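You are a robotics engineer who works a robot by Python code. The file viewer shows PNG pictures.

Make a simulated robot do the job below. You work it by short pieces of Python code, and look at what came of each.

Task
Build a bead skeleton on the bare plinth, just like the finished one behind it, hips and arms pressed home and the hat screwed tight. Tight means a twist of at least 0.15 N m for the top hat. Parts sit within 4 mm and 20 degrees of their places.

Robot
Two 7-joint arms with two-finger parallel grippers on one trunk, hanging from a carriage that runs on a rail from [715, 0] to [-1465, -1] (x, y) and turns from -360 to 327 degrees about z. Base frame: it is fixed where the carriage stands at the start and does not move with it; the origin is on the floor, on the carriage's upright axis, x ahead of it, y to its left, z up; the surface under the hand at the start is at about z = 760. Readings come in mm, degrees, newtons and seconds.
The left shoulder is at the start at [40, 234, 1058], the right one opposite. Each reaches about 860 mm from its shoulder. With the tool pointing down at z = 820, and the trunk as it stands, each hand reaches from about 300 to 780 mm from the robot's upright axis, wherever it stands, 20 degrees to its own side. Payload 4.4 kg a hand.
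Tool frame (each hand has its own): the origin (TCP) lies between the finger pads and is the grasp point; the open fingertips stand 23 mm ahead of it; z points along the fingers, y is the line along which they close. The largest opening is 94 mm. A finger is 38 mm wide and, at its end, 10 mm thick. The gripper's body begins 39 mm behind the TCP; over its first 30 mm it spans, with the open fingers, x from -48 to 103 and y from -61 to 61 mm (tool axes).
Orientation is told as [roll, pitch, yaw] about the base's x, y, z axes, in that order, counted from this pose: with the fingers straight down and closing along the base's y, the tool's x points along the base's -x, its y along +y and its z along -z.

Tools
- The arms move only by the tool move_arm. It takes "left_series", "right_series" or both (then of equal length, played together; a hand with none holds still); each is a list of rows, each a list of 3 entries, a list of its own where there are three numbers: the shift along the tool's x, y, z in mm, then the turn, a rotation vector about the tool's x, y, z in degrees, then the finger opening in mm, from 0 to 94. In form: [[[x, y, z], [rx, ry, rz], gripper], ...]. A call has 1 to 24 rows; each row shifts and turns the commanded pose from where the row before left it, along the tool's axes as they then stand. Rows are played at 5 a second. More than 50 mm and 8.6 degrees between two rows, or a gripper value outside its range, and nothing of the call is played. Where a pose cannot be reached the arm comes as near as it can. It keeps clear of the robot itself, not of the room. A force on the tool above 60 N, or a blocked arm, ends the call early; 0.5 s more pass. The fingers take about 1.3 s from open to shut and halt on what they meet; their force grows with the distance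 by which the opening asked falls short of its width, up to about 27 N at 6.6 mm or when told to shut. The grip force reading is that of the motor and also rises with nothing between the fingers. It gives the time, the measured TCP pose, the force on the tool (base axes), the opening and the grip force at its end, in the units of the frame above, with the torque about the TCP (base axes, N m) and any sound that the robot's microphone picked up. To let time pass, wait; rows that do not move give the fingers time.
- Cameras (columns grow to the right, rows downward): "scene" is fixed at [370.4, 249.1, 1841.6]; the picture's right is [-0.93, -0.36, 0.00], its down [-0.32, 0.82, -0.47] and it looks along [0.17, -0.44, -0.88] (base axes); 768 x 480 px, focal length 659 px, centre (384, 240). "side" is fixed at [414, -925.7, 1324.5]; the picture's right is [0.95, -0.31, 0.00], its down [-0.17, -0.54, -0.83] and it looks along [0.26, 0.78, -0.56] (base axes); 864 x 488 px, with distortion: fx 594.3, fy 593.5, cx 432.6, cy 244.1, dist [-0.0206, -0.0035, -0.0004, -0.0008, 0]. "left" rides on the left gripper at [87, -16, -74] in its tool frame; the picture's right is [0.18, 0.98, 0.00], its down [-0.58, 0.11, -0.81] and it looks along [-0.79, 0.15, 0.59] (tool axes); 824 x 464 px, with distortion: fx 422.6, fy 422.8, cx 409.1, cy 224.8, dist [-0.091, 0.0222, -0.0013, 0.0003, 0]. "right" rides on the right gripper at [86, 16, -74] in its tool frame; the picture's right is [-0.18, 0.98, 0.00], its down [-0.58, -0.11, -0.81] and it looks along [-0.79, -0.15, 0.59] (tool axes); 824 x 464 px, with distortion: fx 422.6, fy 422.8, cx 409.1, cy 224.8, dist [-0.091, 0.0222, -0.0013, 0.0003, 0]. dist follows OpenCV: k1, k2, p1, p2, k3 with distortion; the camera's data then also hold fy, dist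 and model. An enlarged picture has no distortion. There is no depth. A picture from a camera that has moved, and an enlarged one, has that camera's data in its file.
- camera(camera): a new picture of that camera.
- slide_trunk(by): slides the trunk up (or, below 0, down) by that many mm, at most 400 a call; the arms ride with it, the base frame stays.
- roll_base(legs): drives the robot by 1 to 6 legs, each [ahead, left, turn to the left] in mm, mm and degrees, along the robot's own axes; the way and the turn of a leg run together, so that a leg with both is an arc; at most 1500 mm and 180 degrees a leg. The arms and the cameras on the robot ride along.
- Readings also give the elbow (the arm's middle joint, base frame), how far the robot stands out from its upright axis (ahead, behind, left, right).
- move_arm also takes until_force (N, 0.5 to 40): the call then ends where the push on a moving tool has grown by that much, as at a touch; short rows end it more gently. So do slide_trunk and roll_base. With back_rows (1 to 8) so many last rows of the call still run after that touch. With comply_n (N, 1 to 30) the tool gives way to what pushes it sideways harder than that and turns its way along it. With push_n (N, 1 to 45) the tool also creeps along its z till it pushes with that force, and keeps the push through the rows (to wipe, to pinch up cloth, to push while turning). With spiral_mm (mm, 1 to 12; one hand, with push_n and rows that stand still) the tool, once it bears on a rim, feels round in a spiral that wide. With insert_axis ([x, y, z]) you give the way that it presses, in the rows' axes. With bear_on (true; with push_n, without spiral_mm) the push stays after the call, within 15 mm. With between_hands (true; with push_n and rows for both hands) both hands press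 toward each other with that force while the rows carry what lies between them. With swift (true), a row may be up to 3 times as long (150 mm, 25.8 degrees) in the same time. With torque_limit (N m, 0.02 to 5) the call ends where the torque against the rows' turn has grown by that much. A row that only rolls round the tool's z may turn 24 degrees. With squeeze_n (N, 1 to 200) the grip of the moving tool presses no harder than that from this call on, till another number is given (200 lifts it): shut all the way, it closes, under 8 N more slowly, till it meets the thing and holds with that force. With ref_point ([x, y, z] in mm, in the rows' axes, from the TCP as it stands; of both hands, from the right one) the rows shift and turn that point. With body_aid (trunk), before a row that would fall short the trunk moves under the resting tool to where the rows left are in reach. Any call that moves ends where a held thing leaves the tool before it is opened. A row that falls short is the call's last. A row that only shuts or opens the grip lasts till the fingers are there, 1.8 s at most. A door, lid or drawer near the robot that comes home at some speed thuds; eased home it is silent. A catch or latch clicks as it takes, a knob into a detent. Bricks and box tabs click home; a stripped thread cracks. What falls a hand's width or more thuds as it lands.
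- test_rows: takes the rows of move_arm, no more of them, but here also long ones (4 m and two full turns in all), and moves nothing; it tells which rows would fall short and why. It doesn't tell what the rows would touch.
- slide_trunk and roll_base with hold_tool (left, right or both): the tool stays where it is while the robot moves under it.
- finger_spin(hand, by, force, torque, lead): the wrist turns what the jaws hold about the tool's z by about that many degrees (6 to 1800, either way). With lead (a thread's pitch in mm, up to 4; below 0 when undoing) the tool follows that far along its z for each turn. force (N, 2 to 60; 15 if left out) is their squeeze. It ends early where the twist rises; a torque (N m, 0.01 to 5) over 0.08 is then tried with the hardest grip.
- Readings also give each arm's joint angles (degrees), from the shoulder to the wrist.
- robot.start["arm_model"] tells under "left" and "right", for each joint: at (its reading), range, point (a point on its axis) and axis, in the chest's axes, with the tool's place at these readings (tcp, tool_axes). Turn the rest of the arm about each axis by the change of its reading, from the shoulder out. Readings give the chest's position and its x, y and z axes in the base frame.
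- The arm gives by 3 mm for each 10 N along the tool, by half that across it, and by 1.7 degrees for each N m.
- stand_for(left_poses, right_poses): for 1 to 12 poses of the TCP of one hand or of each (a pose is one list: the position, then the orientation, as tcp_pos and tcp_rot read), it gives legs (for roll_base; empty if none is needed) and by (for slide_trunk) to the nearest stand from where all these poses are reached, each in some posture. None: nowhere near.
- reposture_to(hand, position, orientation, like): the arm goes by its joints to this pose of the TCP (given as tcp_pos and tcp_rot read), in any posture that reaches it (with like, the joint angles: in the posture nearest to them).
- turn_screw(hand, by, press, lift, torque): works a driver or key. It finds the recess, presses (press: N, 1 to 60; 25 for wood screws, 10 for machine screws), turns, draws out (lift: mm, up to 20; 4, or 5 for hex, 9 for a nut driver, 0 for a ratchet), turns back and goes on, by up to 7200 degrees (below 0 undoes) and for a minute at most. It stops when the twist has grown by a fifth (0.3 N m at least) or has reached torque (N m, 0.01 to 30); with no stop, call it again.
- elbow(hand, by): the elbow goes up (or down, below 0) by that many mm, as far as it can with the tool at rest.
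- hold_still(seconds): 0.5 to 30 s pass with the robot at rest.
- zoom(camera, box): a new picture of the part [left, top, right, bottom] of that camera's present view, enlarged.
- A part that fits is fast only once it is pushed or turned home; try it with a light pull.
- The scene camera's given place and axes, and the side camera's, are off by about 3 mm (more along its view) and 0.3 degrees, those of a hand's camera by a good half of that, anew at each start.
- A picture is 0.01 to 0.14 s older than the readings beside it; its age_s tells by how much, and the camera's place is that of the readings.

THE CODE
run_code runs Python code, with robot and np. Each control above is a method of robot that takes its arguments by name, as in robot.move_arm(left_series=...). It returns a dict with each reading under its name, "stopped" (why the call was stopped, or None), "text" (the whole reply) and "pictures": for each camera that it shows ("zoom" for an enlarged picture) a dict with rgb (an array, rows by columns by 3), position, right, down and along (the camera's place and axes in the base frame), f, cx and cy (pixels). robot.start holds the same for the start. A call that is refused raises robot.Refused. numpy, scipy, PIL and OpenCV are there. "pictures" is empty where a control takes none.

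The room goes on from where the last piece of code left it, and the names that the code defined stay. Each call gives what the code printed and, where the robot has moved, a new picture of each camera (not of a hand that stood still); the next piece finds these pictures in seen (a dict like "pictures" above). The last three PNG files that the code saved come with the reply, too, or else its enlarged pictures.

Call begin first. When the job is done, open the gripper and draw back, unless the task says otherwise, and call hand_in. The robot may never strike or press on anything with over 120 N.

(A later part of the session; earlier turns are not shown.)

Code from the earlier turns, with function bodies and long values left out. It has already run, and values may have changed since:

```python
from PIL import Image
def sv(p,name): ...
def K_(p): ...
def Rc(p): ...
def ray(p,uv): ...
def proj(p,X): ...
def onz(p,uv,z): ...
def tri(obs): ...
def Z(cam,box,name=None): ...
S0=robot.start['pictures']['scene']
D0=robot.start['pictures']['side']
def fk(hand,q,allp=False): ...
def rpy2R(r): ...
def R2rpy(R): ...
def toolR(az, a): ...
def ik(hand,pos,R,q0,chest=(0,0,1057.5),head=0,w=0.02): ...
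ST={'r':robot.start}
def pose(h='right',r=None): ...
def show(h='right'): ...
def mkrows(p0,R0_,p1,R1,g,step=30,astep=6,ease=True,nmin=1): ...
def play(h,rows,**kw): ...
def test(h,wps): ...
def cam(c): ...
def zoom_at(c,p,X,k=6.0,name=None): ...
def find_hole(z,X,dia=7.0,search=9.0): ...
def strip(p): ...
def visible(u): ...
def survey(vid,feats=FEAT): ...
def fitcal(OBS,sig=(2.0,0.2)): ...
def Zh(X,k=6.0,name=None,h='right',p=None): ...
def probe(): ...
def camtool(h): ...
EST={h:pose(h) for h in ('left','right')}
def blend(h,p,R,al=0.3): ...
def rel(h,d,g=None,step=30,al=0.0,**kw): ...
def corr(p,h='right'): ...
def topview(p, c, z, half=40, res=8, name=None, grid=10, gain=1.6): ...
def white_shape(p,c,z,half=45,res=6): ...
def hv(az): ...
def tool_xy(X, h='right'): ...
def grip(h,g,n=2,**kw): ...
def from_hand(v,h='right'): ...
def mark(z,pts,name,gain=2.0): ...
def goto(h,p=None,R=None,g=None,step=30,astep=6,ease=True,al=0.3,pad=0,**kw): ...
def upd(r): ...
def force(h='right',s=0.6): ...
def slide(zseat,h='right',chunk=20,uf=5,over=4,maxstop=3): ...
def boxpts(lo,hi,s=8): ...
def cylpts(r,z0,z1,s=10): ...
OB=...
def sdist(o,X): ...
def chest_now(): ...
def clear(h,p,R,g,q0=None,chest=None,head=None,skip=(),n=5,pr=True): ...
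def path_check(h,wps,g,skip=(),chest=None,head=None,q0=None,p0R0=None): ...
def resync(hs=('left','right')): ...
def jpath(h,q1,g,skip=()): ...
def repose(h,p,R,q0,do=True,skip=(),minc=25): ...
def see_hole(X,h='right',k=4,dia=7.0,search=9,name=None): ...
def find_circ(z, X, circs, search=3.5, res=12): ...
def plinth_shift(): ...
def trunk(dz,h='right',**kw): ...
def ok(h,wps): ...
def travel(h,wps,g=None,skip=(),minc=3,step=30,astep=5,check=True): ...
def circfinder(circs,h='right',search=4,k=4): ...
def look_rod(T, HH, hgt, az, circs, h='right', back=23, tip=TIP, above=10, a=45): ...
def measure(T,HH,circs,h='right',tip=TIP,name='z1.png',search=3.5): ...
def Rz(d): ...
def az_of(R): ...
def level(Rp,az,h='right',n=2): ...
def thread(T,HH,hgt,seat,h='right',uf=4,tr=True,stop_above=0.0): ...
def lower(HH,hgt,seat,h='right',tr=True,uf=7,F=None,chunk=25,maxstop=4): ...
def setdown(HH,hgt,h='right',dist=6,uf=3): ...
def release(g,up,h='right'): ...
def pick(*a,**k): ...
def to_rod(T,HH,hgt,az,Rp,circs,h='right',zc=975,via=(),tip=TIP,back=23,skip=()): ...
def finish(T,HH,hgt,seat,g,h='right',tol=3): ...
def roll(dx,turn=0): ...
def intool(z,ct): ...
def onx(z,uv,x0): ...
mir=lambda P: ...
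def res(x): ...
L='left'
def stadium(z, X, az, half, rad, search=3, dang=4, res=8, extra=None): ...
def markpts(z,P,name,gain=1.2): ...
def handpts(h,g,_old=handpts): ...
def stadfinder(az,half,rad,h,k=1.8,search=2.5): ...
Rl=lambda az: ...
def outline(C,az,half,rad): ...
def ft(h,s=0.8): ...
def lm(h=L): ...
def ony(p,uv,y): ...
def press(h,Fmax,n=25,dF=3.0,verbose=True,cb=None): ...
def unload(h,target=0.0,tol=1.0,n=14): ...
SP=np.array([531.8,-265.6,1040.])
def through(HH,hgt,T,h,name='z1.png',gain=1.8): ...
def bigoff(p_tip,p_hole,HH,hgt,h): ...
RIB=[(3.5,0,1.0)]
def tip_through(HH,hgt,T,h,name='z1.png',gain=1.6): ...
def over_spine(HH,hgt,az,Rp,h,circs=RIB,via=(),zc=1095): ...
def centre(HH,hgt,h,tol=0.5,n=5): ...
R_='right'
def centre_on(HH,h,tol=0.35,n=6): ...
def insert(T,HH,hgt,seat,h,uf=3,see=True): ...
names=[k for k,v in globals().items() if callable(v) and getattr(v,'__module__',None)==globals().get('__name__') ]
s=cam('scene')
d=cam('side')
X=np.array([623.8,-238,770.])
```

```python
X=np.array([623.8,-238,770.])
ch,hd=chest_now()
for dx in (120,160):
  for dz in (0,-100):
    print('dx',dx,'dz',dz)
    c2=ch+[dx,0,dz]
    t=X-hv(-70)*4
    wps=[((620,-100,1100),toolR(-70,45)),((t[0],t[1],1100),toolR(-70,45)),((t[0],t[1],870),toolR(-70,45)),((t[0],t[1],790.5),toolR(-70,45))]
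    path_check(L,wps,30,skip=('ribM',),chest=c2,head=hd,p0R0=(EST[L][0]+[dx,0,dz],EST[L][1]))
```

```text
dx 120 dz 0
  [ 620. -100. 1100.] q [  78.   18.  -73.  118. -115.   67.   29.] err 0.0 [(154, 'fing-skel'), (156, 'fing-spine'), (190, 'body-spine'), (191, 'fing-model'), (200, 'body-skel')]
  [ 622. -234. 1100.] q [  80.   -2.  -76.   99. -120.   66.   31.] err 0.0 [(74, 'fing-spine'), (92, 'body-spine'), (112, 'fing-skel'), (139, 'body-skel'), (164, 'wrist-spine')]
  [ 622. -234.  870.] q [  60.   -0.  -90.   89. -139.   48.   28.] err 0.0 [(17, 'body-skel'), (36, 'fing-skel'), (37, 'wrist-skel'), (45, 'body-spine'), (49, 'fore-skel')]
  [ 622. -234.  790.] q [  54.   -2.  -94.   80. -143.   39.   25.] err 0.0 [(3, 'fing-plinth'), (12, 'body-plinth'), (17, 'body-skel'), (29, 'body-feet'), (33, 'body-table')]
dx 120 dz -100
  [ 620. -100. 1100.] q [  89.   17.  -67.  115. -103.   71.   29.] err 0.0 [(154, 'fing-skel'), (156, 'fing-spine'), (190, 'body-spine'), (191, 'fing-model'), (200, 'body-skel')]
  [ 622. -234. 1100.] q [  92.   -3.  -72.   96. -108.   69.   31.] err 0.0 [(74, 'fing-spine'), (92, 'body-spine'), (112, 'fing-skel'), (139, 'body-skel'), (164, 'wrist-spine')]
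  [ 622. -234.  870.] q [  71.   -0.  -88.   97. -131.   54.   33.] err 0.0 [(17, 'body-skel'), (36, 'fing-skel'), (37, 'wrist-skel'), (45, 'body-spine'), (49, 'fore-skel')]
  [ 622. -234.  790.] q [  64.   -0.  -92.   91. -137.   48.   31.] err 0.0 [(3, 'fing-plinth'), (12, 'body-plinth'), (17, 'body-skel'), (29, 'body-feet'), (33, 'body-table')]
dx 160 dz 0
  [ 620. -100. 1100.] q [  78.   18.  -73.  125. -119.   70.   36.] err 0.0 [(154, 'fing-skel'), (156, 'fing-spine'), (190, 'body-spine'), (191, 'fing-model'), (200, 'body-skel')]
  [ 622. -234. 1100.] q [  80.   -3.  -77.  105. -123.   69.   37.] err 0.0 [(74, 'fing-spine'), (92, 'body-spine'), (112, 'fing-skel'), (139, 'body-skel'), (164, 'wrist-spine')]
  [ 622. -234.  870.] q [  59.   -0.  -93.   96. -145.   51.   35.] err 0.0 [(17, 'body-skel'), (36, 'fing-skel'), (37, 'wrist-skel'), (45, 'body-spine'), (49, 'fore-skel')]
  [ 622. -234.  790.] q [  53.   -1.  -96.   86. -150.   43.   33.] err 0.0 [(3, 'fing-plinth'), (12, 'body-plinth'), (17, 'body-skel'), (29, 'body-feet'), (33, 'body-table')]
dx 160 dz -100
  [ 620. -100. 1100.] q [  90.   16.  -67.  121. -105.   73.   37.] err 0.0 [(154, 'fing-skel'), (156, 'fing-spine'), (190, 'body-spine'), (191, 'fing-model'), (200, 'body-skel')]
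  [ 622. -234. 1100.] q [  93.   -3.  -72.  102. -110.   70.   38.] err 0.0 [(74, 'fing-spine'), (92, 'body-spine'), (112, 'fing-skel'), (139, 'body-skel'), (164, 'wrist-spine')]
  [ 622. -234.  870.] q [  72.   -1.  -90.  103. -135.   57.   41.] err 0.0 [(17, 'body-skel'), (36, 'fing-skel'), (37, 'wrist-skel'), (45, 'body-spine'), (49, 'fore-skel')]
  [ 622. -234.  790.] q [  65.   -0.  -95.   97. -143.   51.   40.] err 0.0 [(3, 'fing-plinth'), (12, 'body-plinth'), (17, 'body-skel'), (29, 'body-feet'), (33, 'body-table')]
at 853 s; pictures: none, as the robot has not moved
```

```python
X=np.array([623.8,-238,770.]);t=X-hv(110)*4
for dx in (0,80,150):
  for dz in (0,-80,-160):
    c2=ch+[dx,0,dz];print('dx',dx,'dz',dz)
    q=np.array(ST['r'][R_+'_joint angles'])
    for zz in (1100,1000,900,790):
        q,e,Lc=clear(R_,(t[0],t[1],zz),toolR(110,45),30,q,c2,hd,('ribM',),pr=(zz==790),n=6)
```

```text
dx 0 dz 0
  q [ 50.  37. -64.  62. -71.  79. -99.] err 0.0 elb [ 364. -437.  999.] [(7, 'fing', 'plinth'), (18, 'body', 'plinth'), (18, 'fore', 'skel'), (33, 'body', 'table'), (36, 'body', 'skel'), (45, 'fing', 'skel')]
dx 0 dz -80
  q [ 55.  42. -63.  73. -70.  82. -90.] err 0.0 elb [ 361. -464.  950.] [(7, 'fing', 'plinth'), (18, 'body', 'plinth'), (26, 'fore', 'skel'), (33, 'body', 'table'), (36, 'body', 'skel'), (45, 'fing', 'skel')]
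dx 0 dz -160
  q [ 60.  45. -61.  80. -67.  86. -82.] err 0.0 elb [ 365. -480.  901.] [(7, 'fing', 'plinth'), (18, 'body', 'plinth'), (31, 'fore', 'skel'), (33, 'body', 'table'), (36, 'body', 'skel'), (45, 'fing', 'skel')]
dx 80 dz 0
  q [ 43.  48. -64.  84. -72.  71. -92.] err 0.0 elb [ 386. -493.  999.] [(7, 'fing', 'plinth'), (18, 'body', 'plinth'), (33, 'body', 'table'), (36, 'body', 'skel'), (36, 'fore', 'skel'), (45, 'fing', 'skel')]
dx 80 dz -80
  q [ 48.  52. -63.  93. -70.  74. -83.] err 0.0 elb [ 386. -515.  953.] [(7, 'fing', 'plinth'), (18, 'body', 'plinth'), (33, 'body', 'table'), (36, 'body', 'skel'), (41, 'fore', 'skel'), (45, 'fing', 'skel')]
dx 80 dz -160
  q [ 54.  55. -61.  99. -66.  79. -76.] err 0.0 elb [ 390. -528.  904.] [(7, 'fing', 'plinth'), (18, 'body', 'plinth'), (33, 'body', 'table'), (36, 'body', 'skel'), (45, 'fing', 'skel'), (45, 'fore', 'skel')]
dx 150 dz 0
  q [ 38.  56. -66.  98. -73.  64. -88.] err 0.0 elb [ 413. -529. 1012.] [(7, 'fing', 'plinth'), (18, 'body', 'plinth'), (33, 'body', 'table'), (36, 'body', 'skel'), (45, 'fing', 'skel'), (48, 'body', 'spine')]
dx 150 dz -80
  q [ 43.  60. -64. 107. -71.  68. -79.] err 0.0 elb [ 412. -548.  967.] [(7, 'fing', 'plinth'), (18, 'body', 'plinth'), (33, 'body', 'table'), (36, 'body', 'skel'), (45, 'fing', 'skel'), (48, 'body', 'spine')]
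dx 150 dz -160
  q [ 50.  64. -61. 114. -66.  72. -72.] err 0.0 elb [ 414. -560.  919.] [(7, 'fing', 'plinth'), (18, 'body', 'plinth'), (33, 'body', 'table'), (36, 'body', 'skel'), (45, 'fing', 'skel'), (48, 'body', 'spine')]
at 853 s; pictures: none, as the robot has not moved
```

```python
resync()
c2=ch+[100,0,0];q=np.array(ST['r'][R_+'_joint angles'])
for zz in (1095,1000): q,e,Lc=clear(R_,SP*[1,1,0]+[0,-4,zz],toolR(90,45),18,q,c2,hd,('spine','skel'))
roll(100)
X=np.array([623.8,-238,770.]);t=X-hv(110)*4
travel(R_,[((t[0]+5,t[1]-10,1095),toolR(110,45))],g=30)
trunk(-60)
travel(R_,[((t[0]+5,t[1]-10,880),toolR(110,45))],g=30,step=20)
show(R_);clear(R_,*EST[R_],30)
z=Zh(X,3,'z1.png',R_)
H,sc=find_circ(z,X,RIB,4);print(H,sc)
print(white_shape(z,H,770,45))
```

```text
q [ 59.  81. -53. 130. -58.  65. -47.] err 0.0 elb [ 292. -601. 1163.] [(218, 'wrist', 'cab'), (221, 'fore', 'cab'), (243, 'body', 'cab'), (256, 'body', 'model'), (267, 'wrist', 'model')]
  q [ 49.  80. -60. 129. -66.  56. -56.] err 0.0 elb [ 288. -600. 1143.] [(173, 'fing', 'feet'), (183, 'wrist', 'cab'), (187, 'fing', 'plinth'), (191, 'fore', 'cab'), (207, 'fing', 'ribM')]
  base [173.2, 0.4, 0.1] [174.2, 0.8, 1190.4]
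  clear [(75, 'fing-spine'), (101, 'body-spine'), (111, 'fing-skel'), (140, 'body-skel')]
  clear [(41, 'body-skel'), (49, 'fing-skel'), (54, 'body-spine'), (59, 'fore-skel')]
right t 859.4 pos [630.1, -253.5, 879.4] rot [0.0, 45.0, -70.1] F [-0.1, 0.4, 0.2] T [-0.03, -0.01, -0.02] gap 29.8 gf 0.1 q [49.9, 57.8, -58.1, 101.5, -66.8, 77.8, -76.7] elb [398.0, -535.2, 998.4]
  q [ 50.  58. -58. 102. -67.  78. -77.] err 0.0 elb [ 394. -537. 1001.] [(41, 'body', 'skel'), (50, 'fing', 'skel'), (54, 'body', 'spine'), (59, 'fore', 'skel'), (65, 'fing', 'spine')]
[ 623.8  -238.67  770.  ] 26.08428382873535
(array([ 623.75, -238.74]), np.float64(105.28303122208783), (np.float64(-35.987653381071325), np.float64(35.97481326073925)), (np.float64(-9.161356719782349), np.float64(8.90975140184437)))
at 859 s; pictures: scene, right, left, side, z1.png
```

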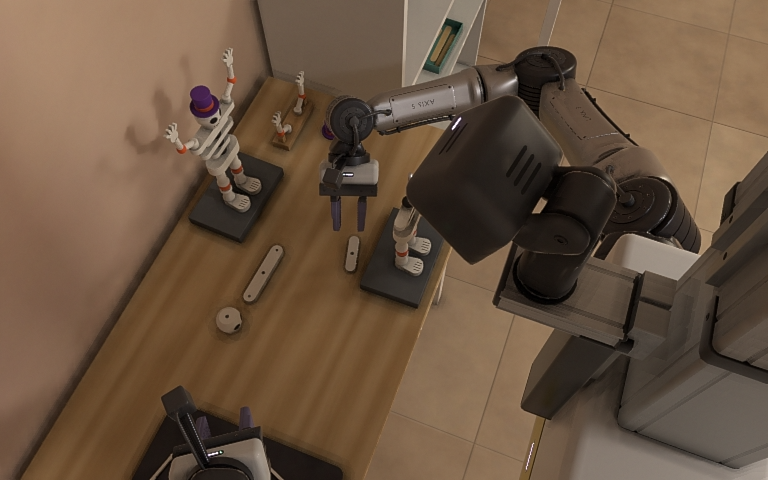

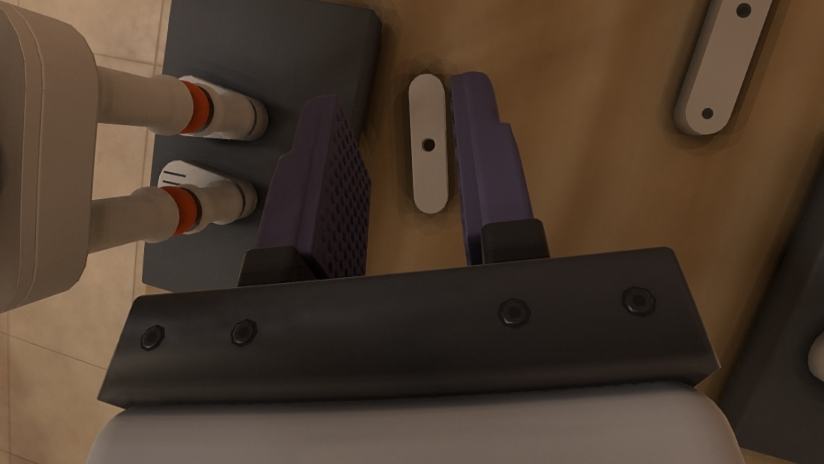

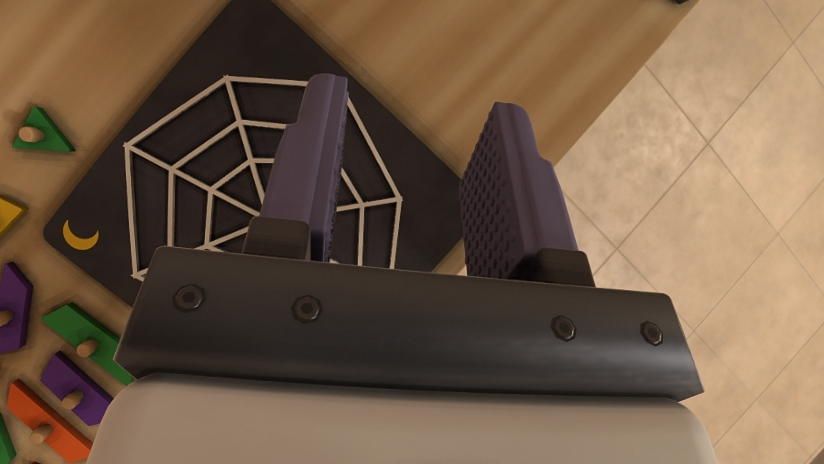

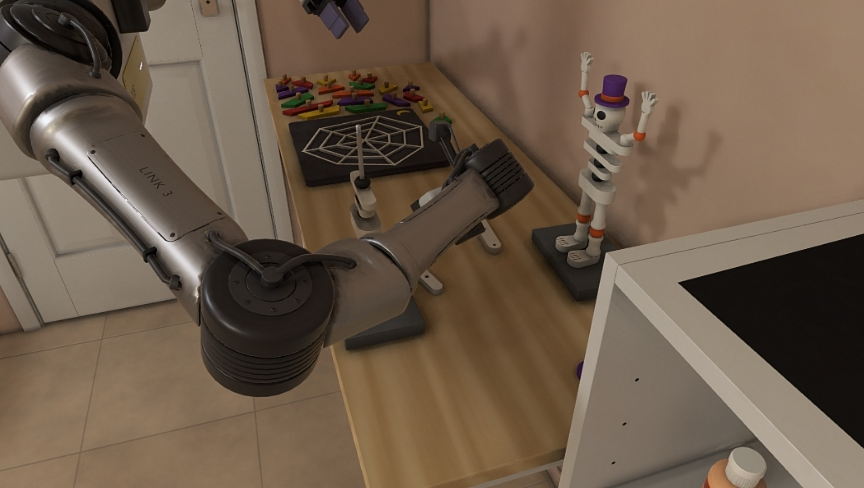

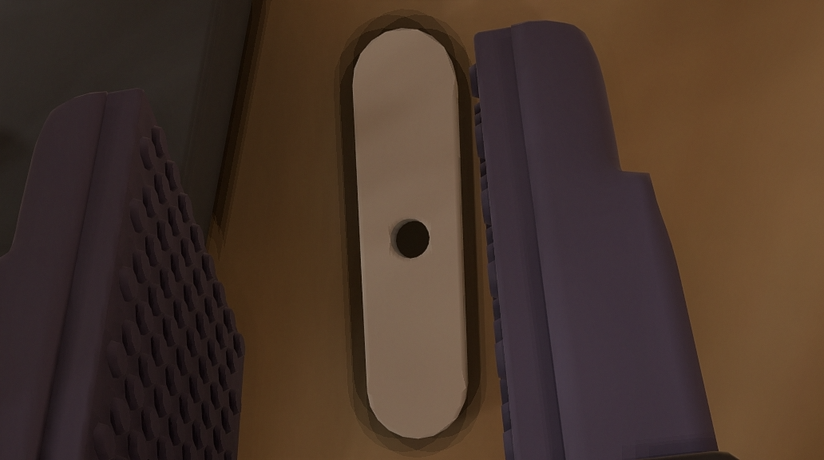

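```python
X=np.array([623.8,-238.7,770.]);az=105.3;t=X-hv(az)*4
q,e,Lc=clear(R_,(t[0],t[1],790.5),toolR(az,45),28,skip=('ribM',))
assert Lc[0][0]>3
HH,Rp=pick(X,az,4.0,28,790.5,h=R_,a=45,pre=20,finder=circfinder(RIB,R_,3))
H=from_hand(HH,R_);z=Zh(H,3,'z1.png',R_);print(find_circ(z,H,RIB,2),H,white_shape(z,H,H[2],45))
```

```text
q [ 42.  55. -61.  98. -72.  68. -80.] err 0.0 elb [ 384. -526.  967.] [(9, 'fing', 'plinth'), (17, 'body', 'plinth'), (33, 'body', 'table'), (34, 'body', 'skel'), (42, 'fore', 'skel')]
  seen [ 624.3  -238.95  770.  ] [  3.47  -0.16 -40.48]
STOPPED: stopped in row 7 (right hand): the force on the tool changed by as much as was asked; the comma
  touch at 789.0 expected 789.5
  before grip [  4.53   0.04 -20.35]
right t 869.1 pos [625.9, -243.9, 790.2] rot [0.0, 45.2, -75.1] F [0.0, 0.1, 0.2] T [0.01, 0.0, 0.02] gap 16.4 gf 27.1 q [42.9, 55.4, -61.8, 97.4, -71.5, 67.8, -80.1] elb [384.4, -528.1, 967.9]
  gripped [  4.48  -0.13 -20.35]
right t 870.5 pos [624.8, -243.3, 820.7] rot [0.0, 45.2, -75.1] F [0.8, -1.3, 0.4] T [0.0, 0.02, 0.0] gap 16.4 gf 27.1 q [44.8, 56.9, -60.7, 100.5, -70.6, 69.4, -77.0] elb [387.1, -531.1, 979.4]
(array([ 624.3 , -238.45,  800.  ]), 5.90511417388916) [ 624.3  -238.45  800.  ] (array([ 626.71, -238.23]), np.float64(88.53094993287321), (np.float64(-46.33906152090098), np.float64(45.76779813345591)), (np.float64(-43.6463769485326), np.float64(48.46048270582421)))
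at 871 s; pictures: scene, right, side, z1.png
```

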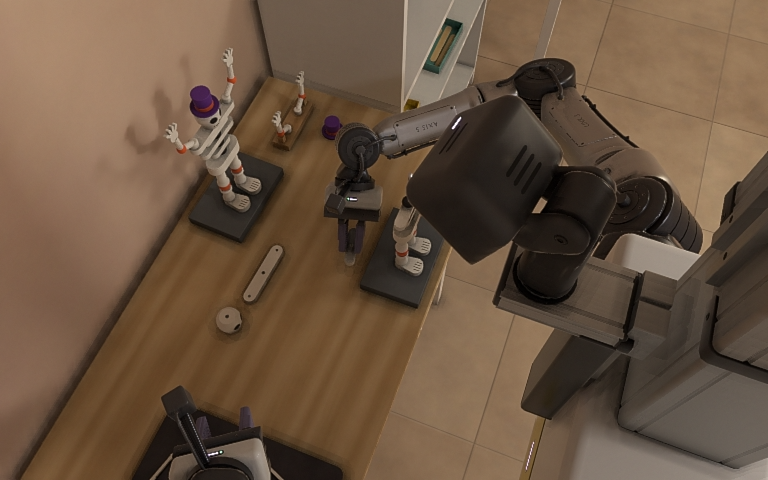

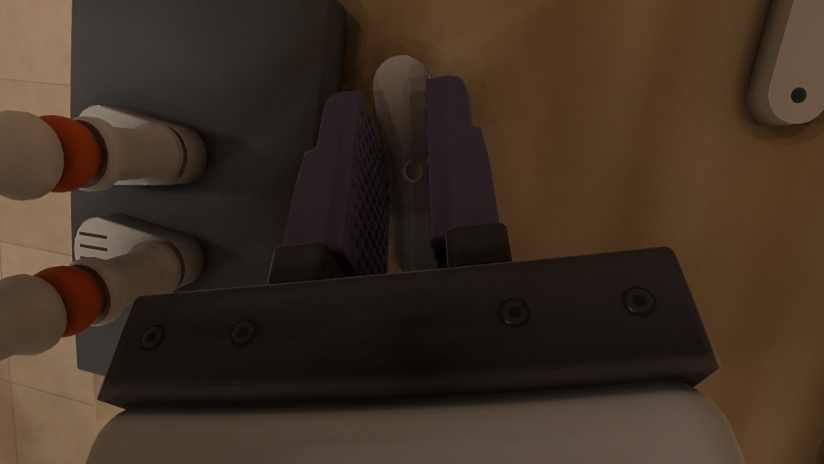

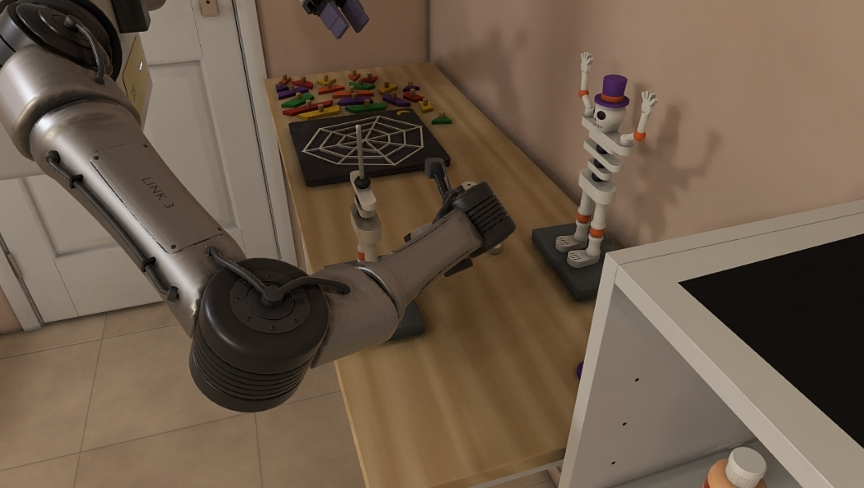

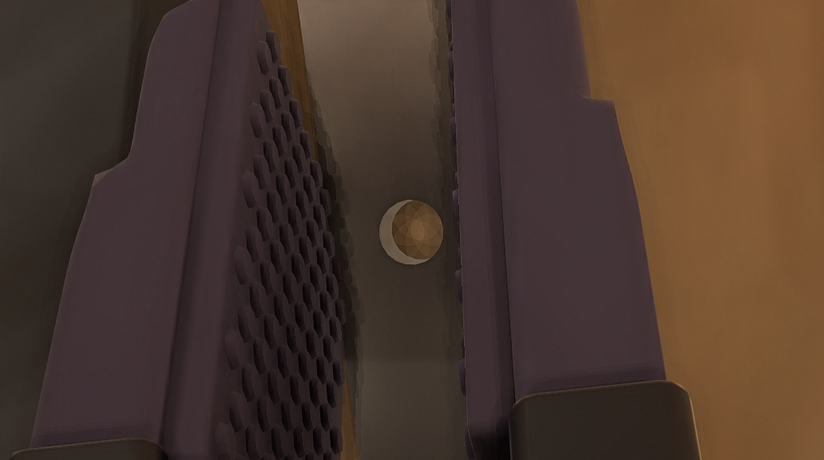

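```python
del OB['ribM']
trunk(60)
P=EST[R_][0]
travel(R_,[((P[0],P[1]-20,1100),EST[R_][1])],step=25)
roll(-100)
HH,d=over_spine(HH,10,90,Rp,R_,RIB)
```

```text
clear [(34, 'body-skel'), (46, 'body-spine'), (60, 'fore-skel'), (61, 'fing-skel')]
  base [73.0, -1.7, -0.0] [72.4, 0.8, 1192.9]
  clear [(24, 'fing-spine'), (72, 'body-spine'), (94, 'fing-skel'), (127, 'body-skel')]
  tilt left [ 0.2   0.07 -0.23]
  hole in hand [  4.48  -0.13 -20.35] 4.4
right t 879.9 pos [531.0, -271.6, 1074.3] rot [0.1, 45.0, -89.8] F [-0.3, 0.2, -0.3] T [-0.02, 0.04, 0.01] gap 16.4 gf 27.0 q [58.4, 66.3, -50.3, 112.1, -63.6, 73.9, -50.3] elb [269.8, -566.0, 1115.3]
  tip off by [ 0.04 -0.65  0.  ] 100.0
at 880 s; pictures: scene, right, left, side, z1.png
```

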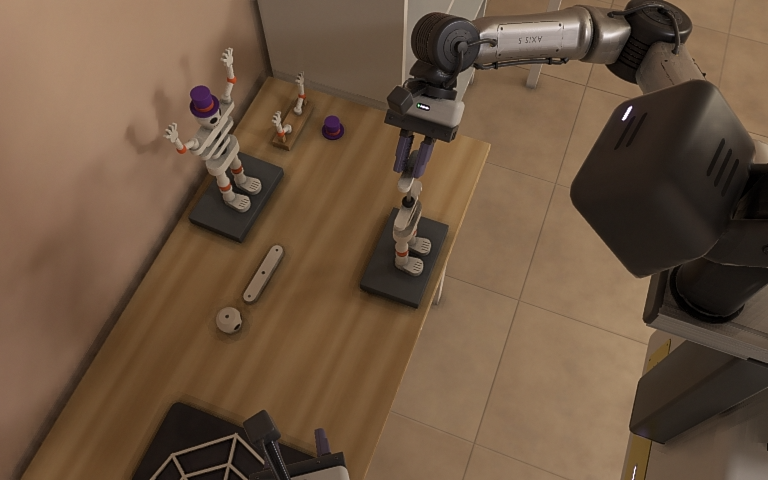

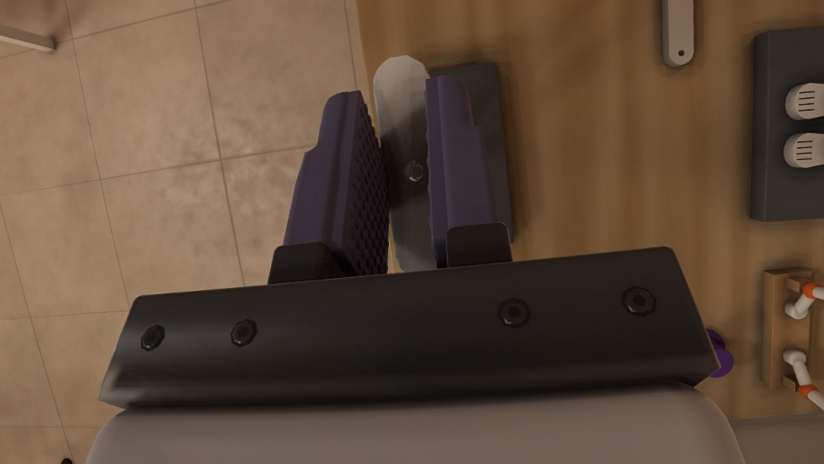

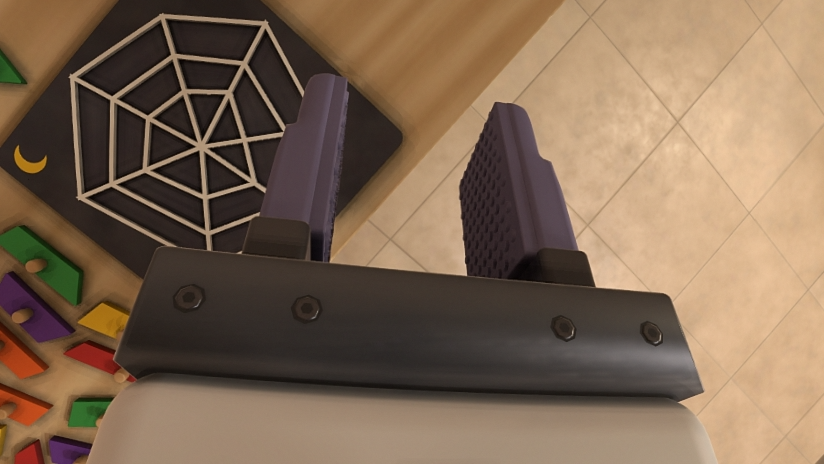

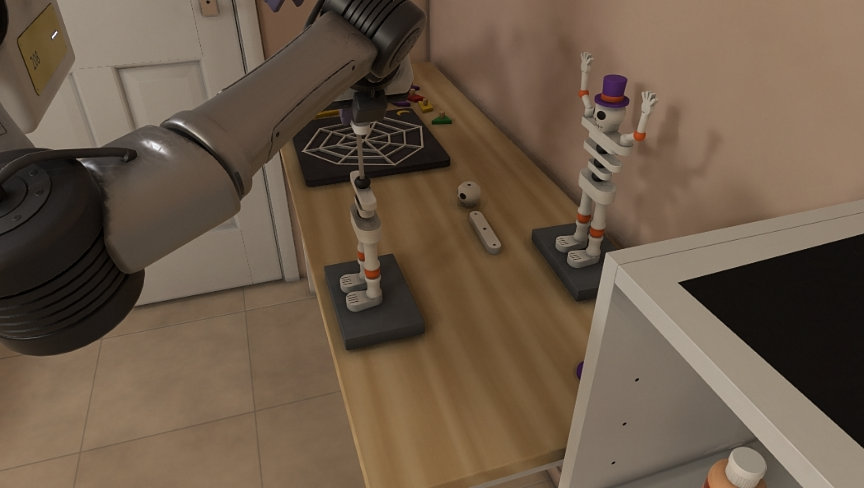

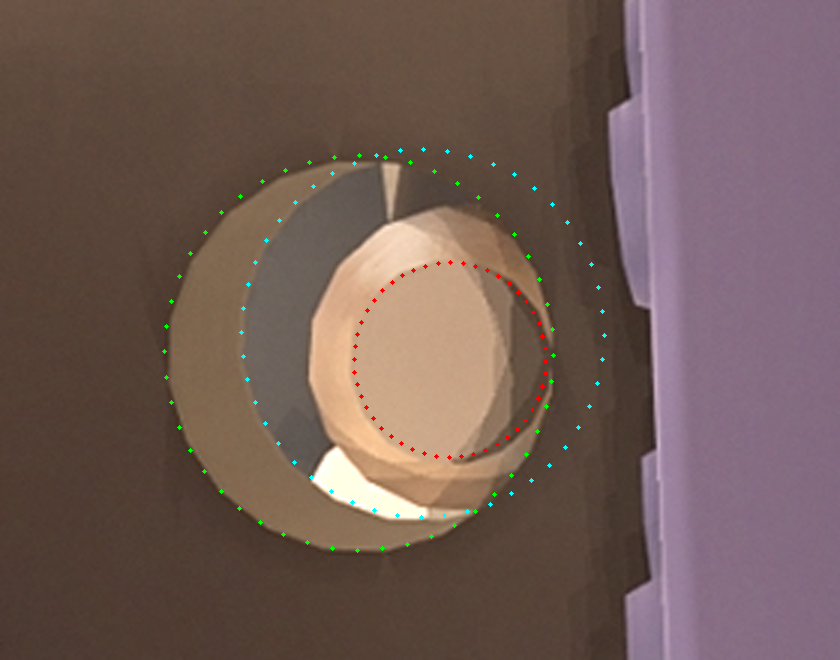

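```python
assert centre(HH,10,R_)
zs=insert(SP,HH,10,970,R_)
print(zs,force(R_))
z=zoom_at('side',D0,np.array([531.8,-265.6,950.]),4,'z2.png')
```

```text
tip off by [ 0.04 -0.65  0.  ] 99.8
  tip off by [ 0.08 -0.78  0.  ] 96.8
  tip off by [-0.46  0.17  0.  ] 105.3
  bottom 1035.5 [ 0.1   0.36 -0.16]
  off [-0.33  0.25] 1.8
  off [-0.17 -0.42] 1.9
  off [-0.67 -0.75] 2.3
  off [-0.42  0.42] 2.1
STOPPED: the force on the tool changed by as much as was asked; the commanded pose is now the measured o
  bottom 1033.6
  off [-0.42  0.42] 2.1
  off [0.17 0.33] 2.0
  off [ 0.17 -0.25] 2.1
STOPPED: the force on the tool changed by as much as was asked; the commanded pose is now the measured o
  bottom 1032.8
  off [0.25 0.  ] 2.1
STOPPED: the force on the tool changed by as much as was asked; the commanded pose is now the measured o
  bottom 1032.6
  bottom 1010.1 [ 532.2 -271.4 1039.6] [-0.22 -0.12 -0.23]
  bottom 985.1 [ 531.5 -270.6 1011.9] [ 0.12 -0.42 -0.33]
  bottom 971.5 [ 531.6 -271.3 1001.2] [-0.09  0.02 -0.28]
STOPPED: stopped in row 4 (right hand): the force on the tool changed by as much as was asked; the comma
  set down, bottom at 970.0 True
970.0500000000001 [0.24 0.18 0.17]
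at 900 s; pictures: scene, right, left, side, z1.png, z2.png
```

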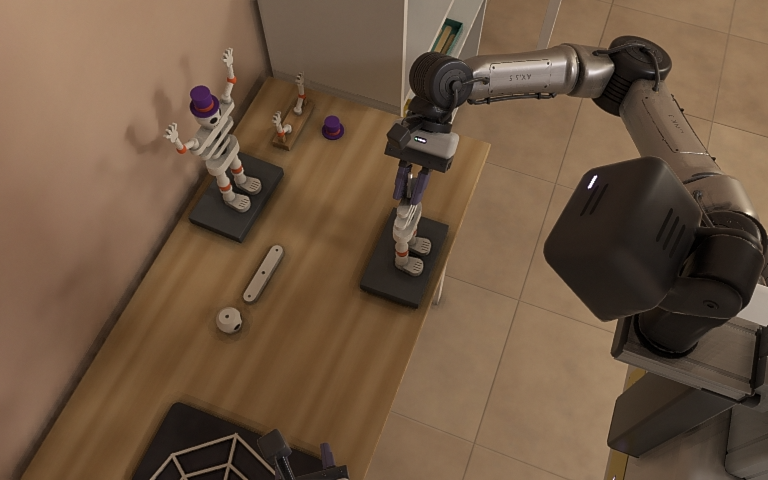

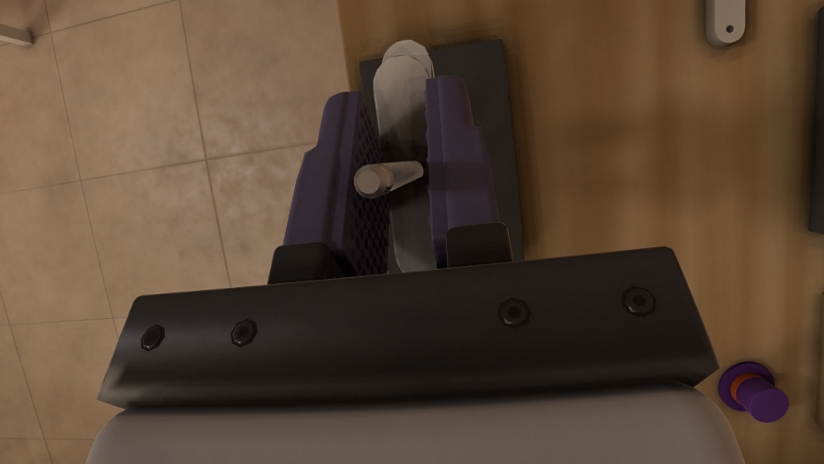

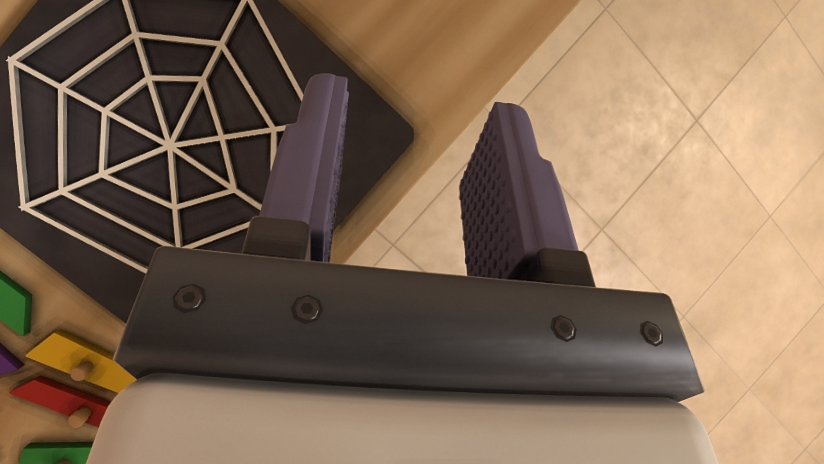

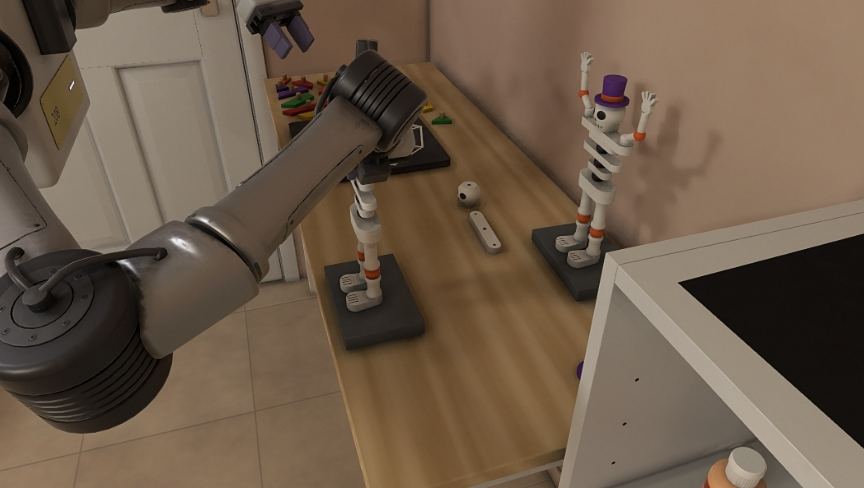

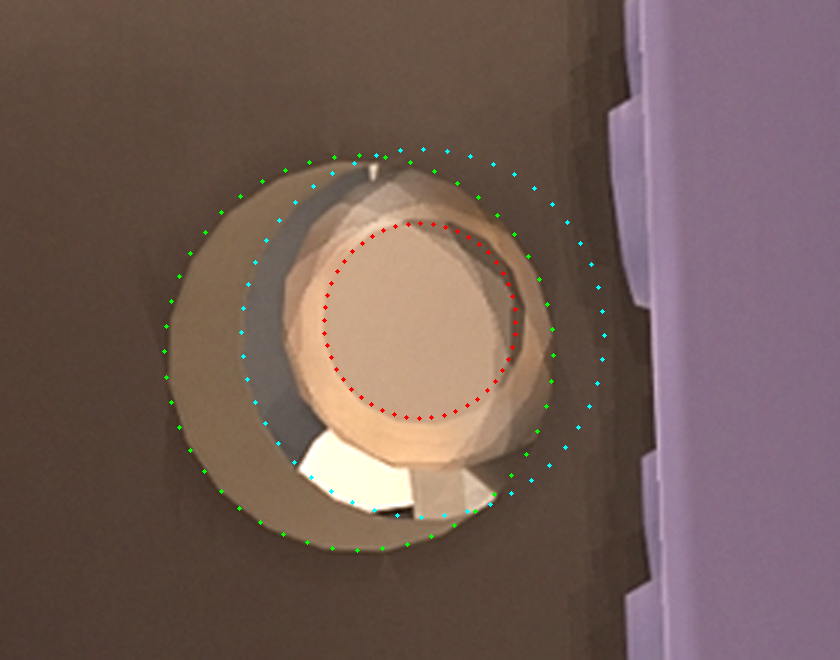

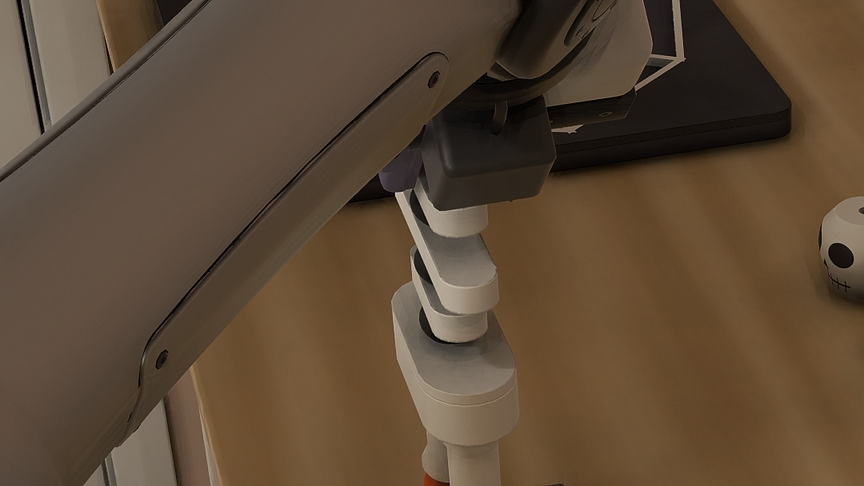

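```python
release(27,1192-ST['r']['chest position'][2],R_)
rel(R_,(0,-20,1100-EST[R_][0][2]),step=15);show(R_)
OB['skel']=('b',[515,-313,783],[547,-218,981])
X=np.array([756.5,-144.5,772.]);t=X-hv(87)*4;ch,hd=chest_now()
for dx in (150,200,250):
  for dz in (-60,):
    c2=ch+[dx,0,dz];print('dx',dx,'dz',dz)
    q=np.array(ST['r'][R_+'_joint angles'])
    for zz in (1100,1000,900,790):
        q,e,Lc=clear(R_,(t[0],t[1],zz),toolR(87,45),32,q,c2,hd,('sh',),pr=(zz in(790,1000)),n=6)
print(ST['r']['text'])
```

```text
right t 906.8 pos [532.2, -271.5, 1078.3] rot [0.1, 45.0, -89.7] F [0.1, 0.2, -0.4] T [-0.01, 0.03, -0.01] gap 27.7 gf 0.1 q [58.1, 66.1, -49.7, 111.9, -63.7, 74.3, -50.3] elb [271.5, -565.4, 1115.4]
right t 907.9 pos [533.7, -289.8, 1100.5] rot [0.1, 45.0, -89.7] F [-0.5, -0.7, 0.4] T [-0.01, -0.01, 0.02] gap 27.7 gf 0.1 q [59.7, 67.6, -48.1, 110.0, -61.0, 77.6, -51.5] elb [265.4, -570.8, 1125.2]
dx 150 dz -60
  q [ 65.  46. -58. 103. -77.  70. -38.] err 0.0 elb [ 525. -484. 1029.] [(29, 'wrist', 'model'), (32, 'body', 'model'), (41, 'fore', 'model'), (50, 'fing', 'model'), (61, 'cam', 'model'), (82, 'upper', 'skel')]
  q [ 48.  42. -64.  91. -84.  56. -57.] err 0.0 elb [ 494. -463.  942.] [(22, 'body', 'mplinth'), (23, 'wrist', 'model'), (32, 'body', 'model'), (33, 'body', 'table'), (35, 'fing', 'mplinth'), (35, 'fore', 'model')]
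dx 200 dz -60
  q [ 63.  51. -57. 114. -78.  67. -32.] err 0.0 elb [ 551. -507. 1028.] [(29, 'wrist', 'model'), (32, 'body', 'model'), (41, 'fore', 'model'), (50, 'fing', 'model'), (52, 'elbow', 'cab'), (61, 'cam', 'model')]
  q [ 45.  47. -65. 102. -87.  53. -51.] err 0.0 elb [ 517. -489.  944.] [(22, 'body', 'mplinth'), (23, 'wrist', 'model'), (32, 'body', 'model'), (33, 'body', 'table'), (35, 'fing', 'mplinth'), (35, 'fore', 'model')]
dx 250 dz -60
  q [ 61.  55. -57. 124. -80.  65. -26.] err 0.0 elb [ 577. -527. 1030.] [(20, 'elbow', 'cab'), (29, 'wrist', 'model'), (32, 'body', 'model'), (40, 'upper', 'cab'), (41, 'fore', 'model'), (50, 'fing', 'model')]
  q [ 42.  52. -66. 111. -92.  49. -45.] err 0.0 elb [ 541. -511.  949.] [(22, 'body', 'mplinth'), (23, 'wrist', 'model'), (32, 'body', 'model'), (33, 'body', 'table'), (35, 'fing', 'mplinth'), (35, 'fore', 'model')]
time: 907.9
left_tcp_pos: [501.4, 166.8, 1111.3]
left_tcp_rot: [0.2, 45.1, 125.0]
left_wrist_force: [-0.4, 0.1, -1.0]
left_torque: [0.01, -0.01, -0.01]
left_finger_gap: 40.7
left_grasp_force: 0.1
left_joint angles: [71.4, 61.6, -61.1, 135.4, -100.7, 61.6, 18.5]
left_elbow: [308.7, 550.8, 1139.4]
right_tcp_pos: [533.7, -289.8, 1100.5]
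right_tcp_rot: [0.1, 45.0, -89.7]
right_wrist_force: [-0.5, -0.7, 0.4]
right_torque: [-0.01, -0.01, 0.02]
right_finger_gap: 27.7
right_grasp_force: 0.1
right_joint angles: [59.7, 67.6, -48.1, 110.0, -61.0, 77.6, -51.5]
right_elbow: [265.4, -570.8, 1125.2]
right joints allow a turn about the tool's z of: [230.0, -120.0]
trunk travel left (down, up): [-409.0, 361.0]
robot x, y, heading: [72.7, -1.7, -0.0]
stands out: [515.0, 94.0, 624.0, 651.0]
chest position: [73.8, 0.5, 1190.5]
chest axes: [[1.0, 0.0006, 0.0], [-0.0006, 1.0, 0.0], [0.0, 0.0, 1.0]]
at 908 s; pictures: scene, right, left, side
```

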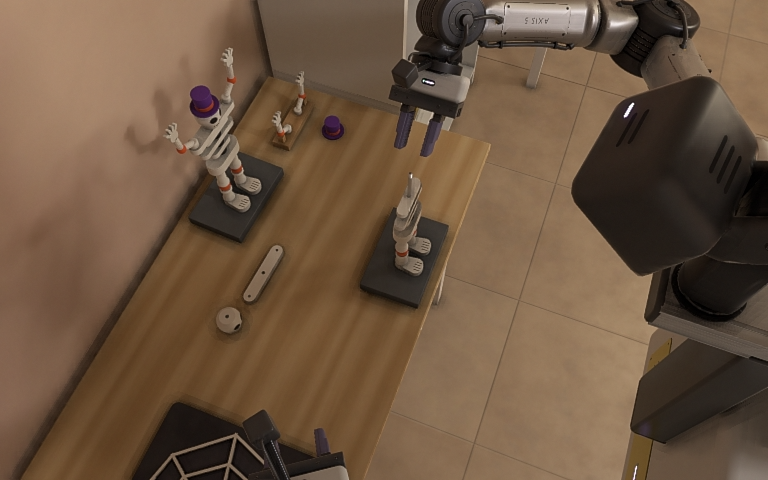

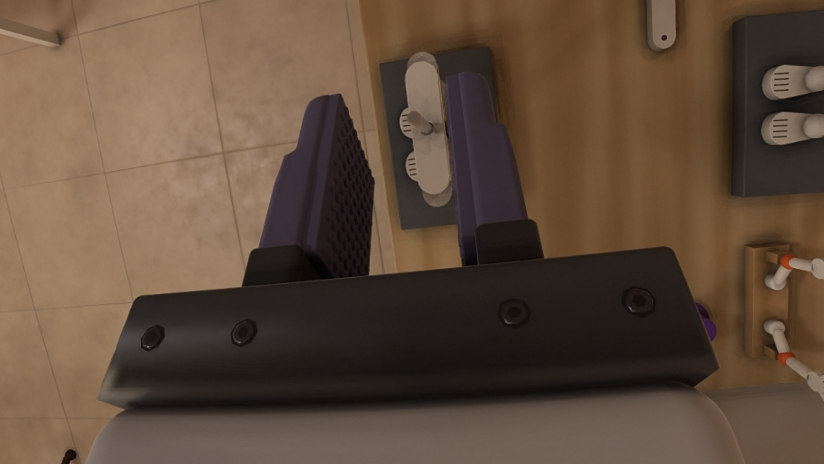

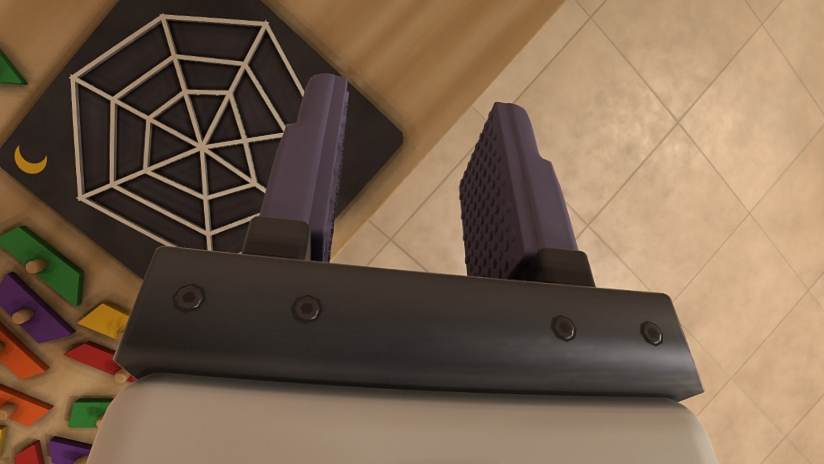

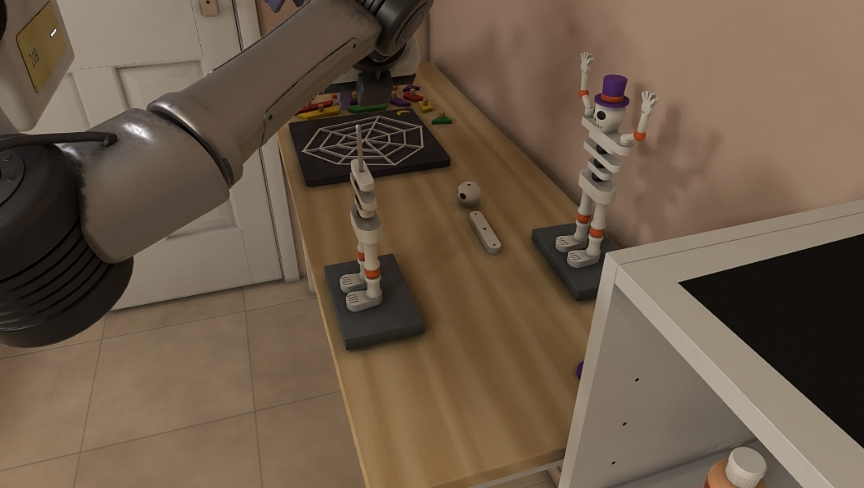

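```python
roll(150)
X=np.array([756.5,-144.5,772.]);t=X-hv(87)*4
travel(R_,[((735,-155,1100),toolR(87,45))],g=34)
trunk(-60)
travel(R_,[((738,-155,890),toolR(87,45))],g=34,step=20)
show(R_);clear(R_,*EST[R_],34)
z=Zh(X,2,'z1.png',R_)
z2=Zh(X,4,None,R_)
H,sc=find_circ(z2,X,RIB,4);print(H,sc)
for s in (1,-1):
    E=H+s*50*hv(87);ze=Zh(E,6,'z%d.png'%(2 if s>0 else 3),R_);print(find_circ(ze,E,[(2.8,0,1)],4))
```

```text
base [217.2, -3.7, -0.2] [219.7, -0.4, 1191.0]
  clear [(61, 'body-model'), (70, 'fing-model'), (91, 'elbow-cab'), (108, 'wrist-model')]
  clear [(41, 'wrist-model'), (43, 'fore-skel'), (50, 'body-model'), (53, 'fore-model')]
right t 914.8 pos [737.4, -153.7, 890.1] rot [-0.1, 45.0, -93.3] F [0.7, 0.1, 0.3] T [-0.03, 0.02, 0.0] gap 34.1 gf 0.1 q [53.3, 46.4, -59.5, 102.0, -83.1, 62.8, -45.2] elb [491.3, -488.9, 981.1]
  q [ 53.  47. -59. 102. -83.  63. -45.] err 0.0 elb [ 490. -488.  979.] [(42, 'fore', 'skel'), (42, 'wrist', 'model'), (50, 'body', 'model'), (54, 'fore', 'model'), (66, 'cam', 'model')]
[ 756.83 -145.25  772.  ] 6.581713676452637
(array([759.28, -95.32, 772.  ]), 13.406479835510254)
(array([ 753.97, -195.1 ,  772.  ]), 5.264601230621338)
at 915 s; pictures: scene, right, left, side, z1.png, z2.png, z3.png
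```

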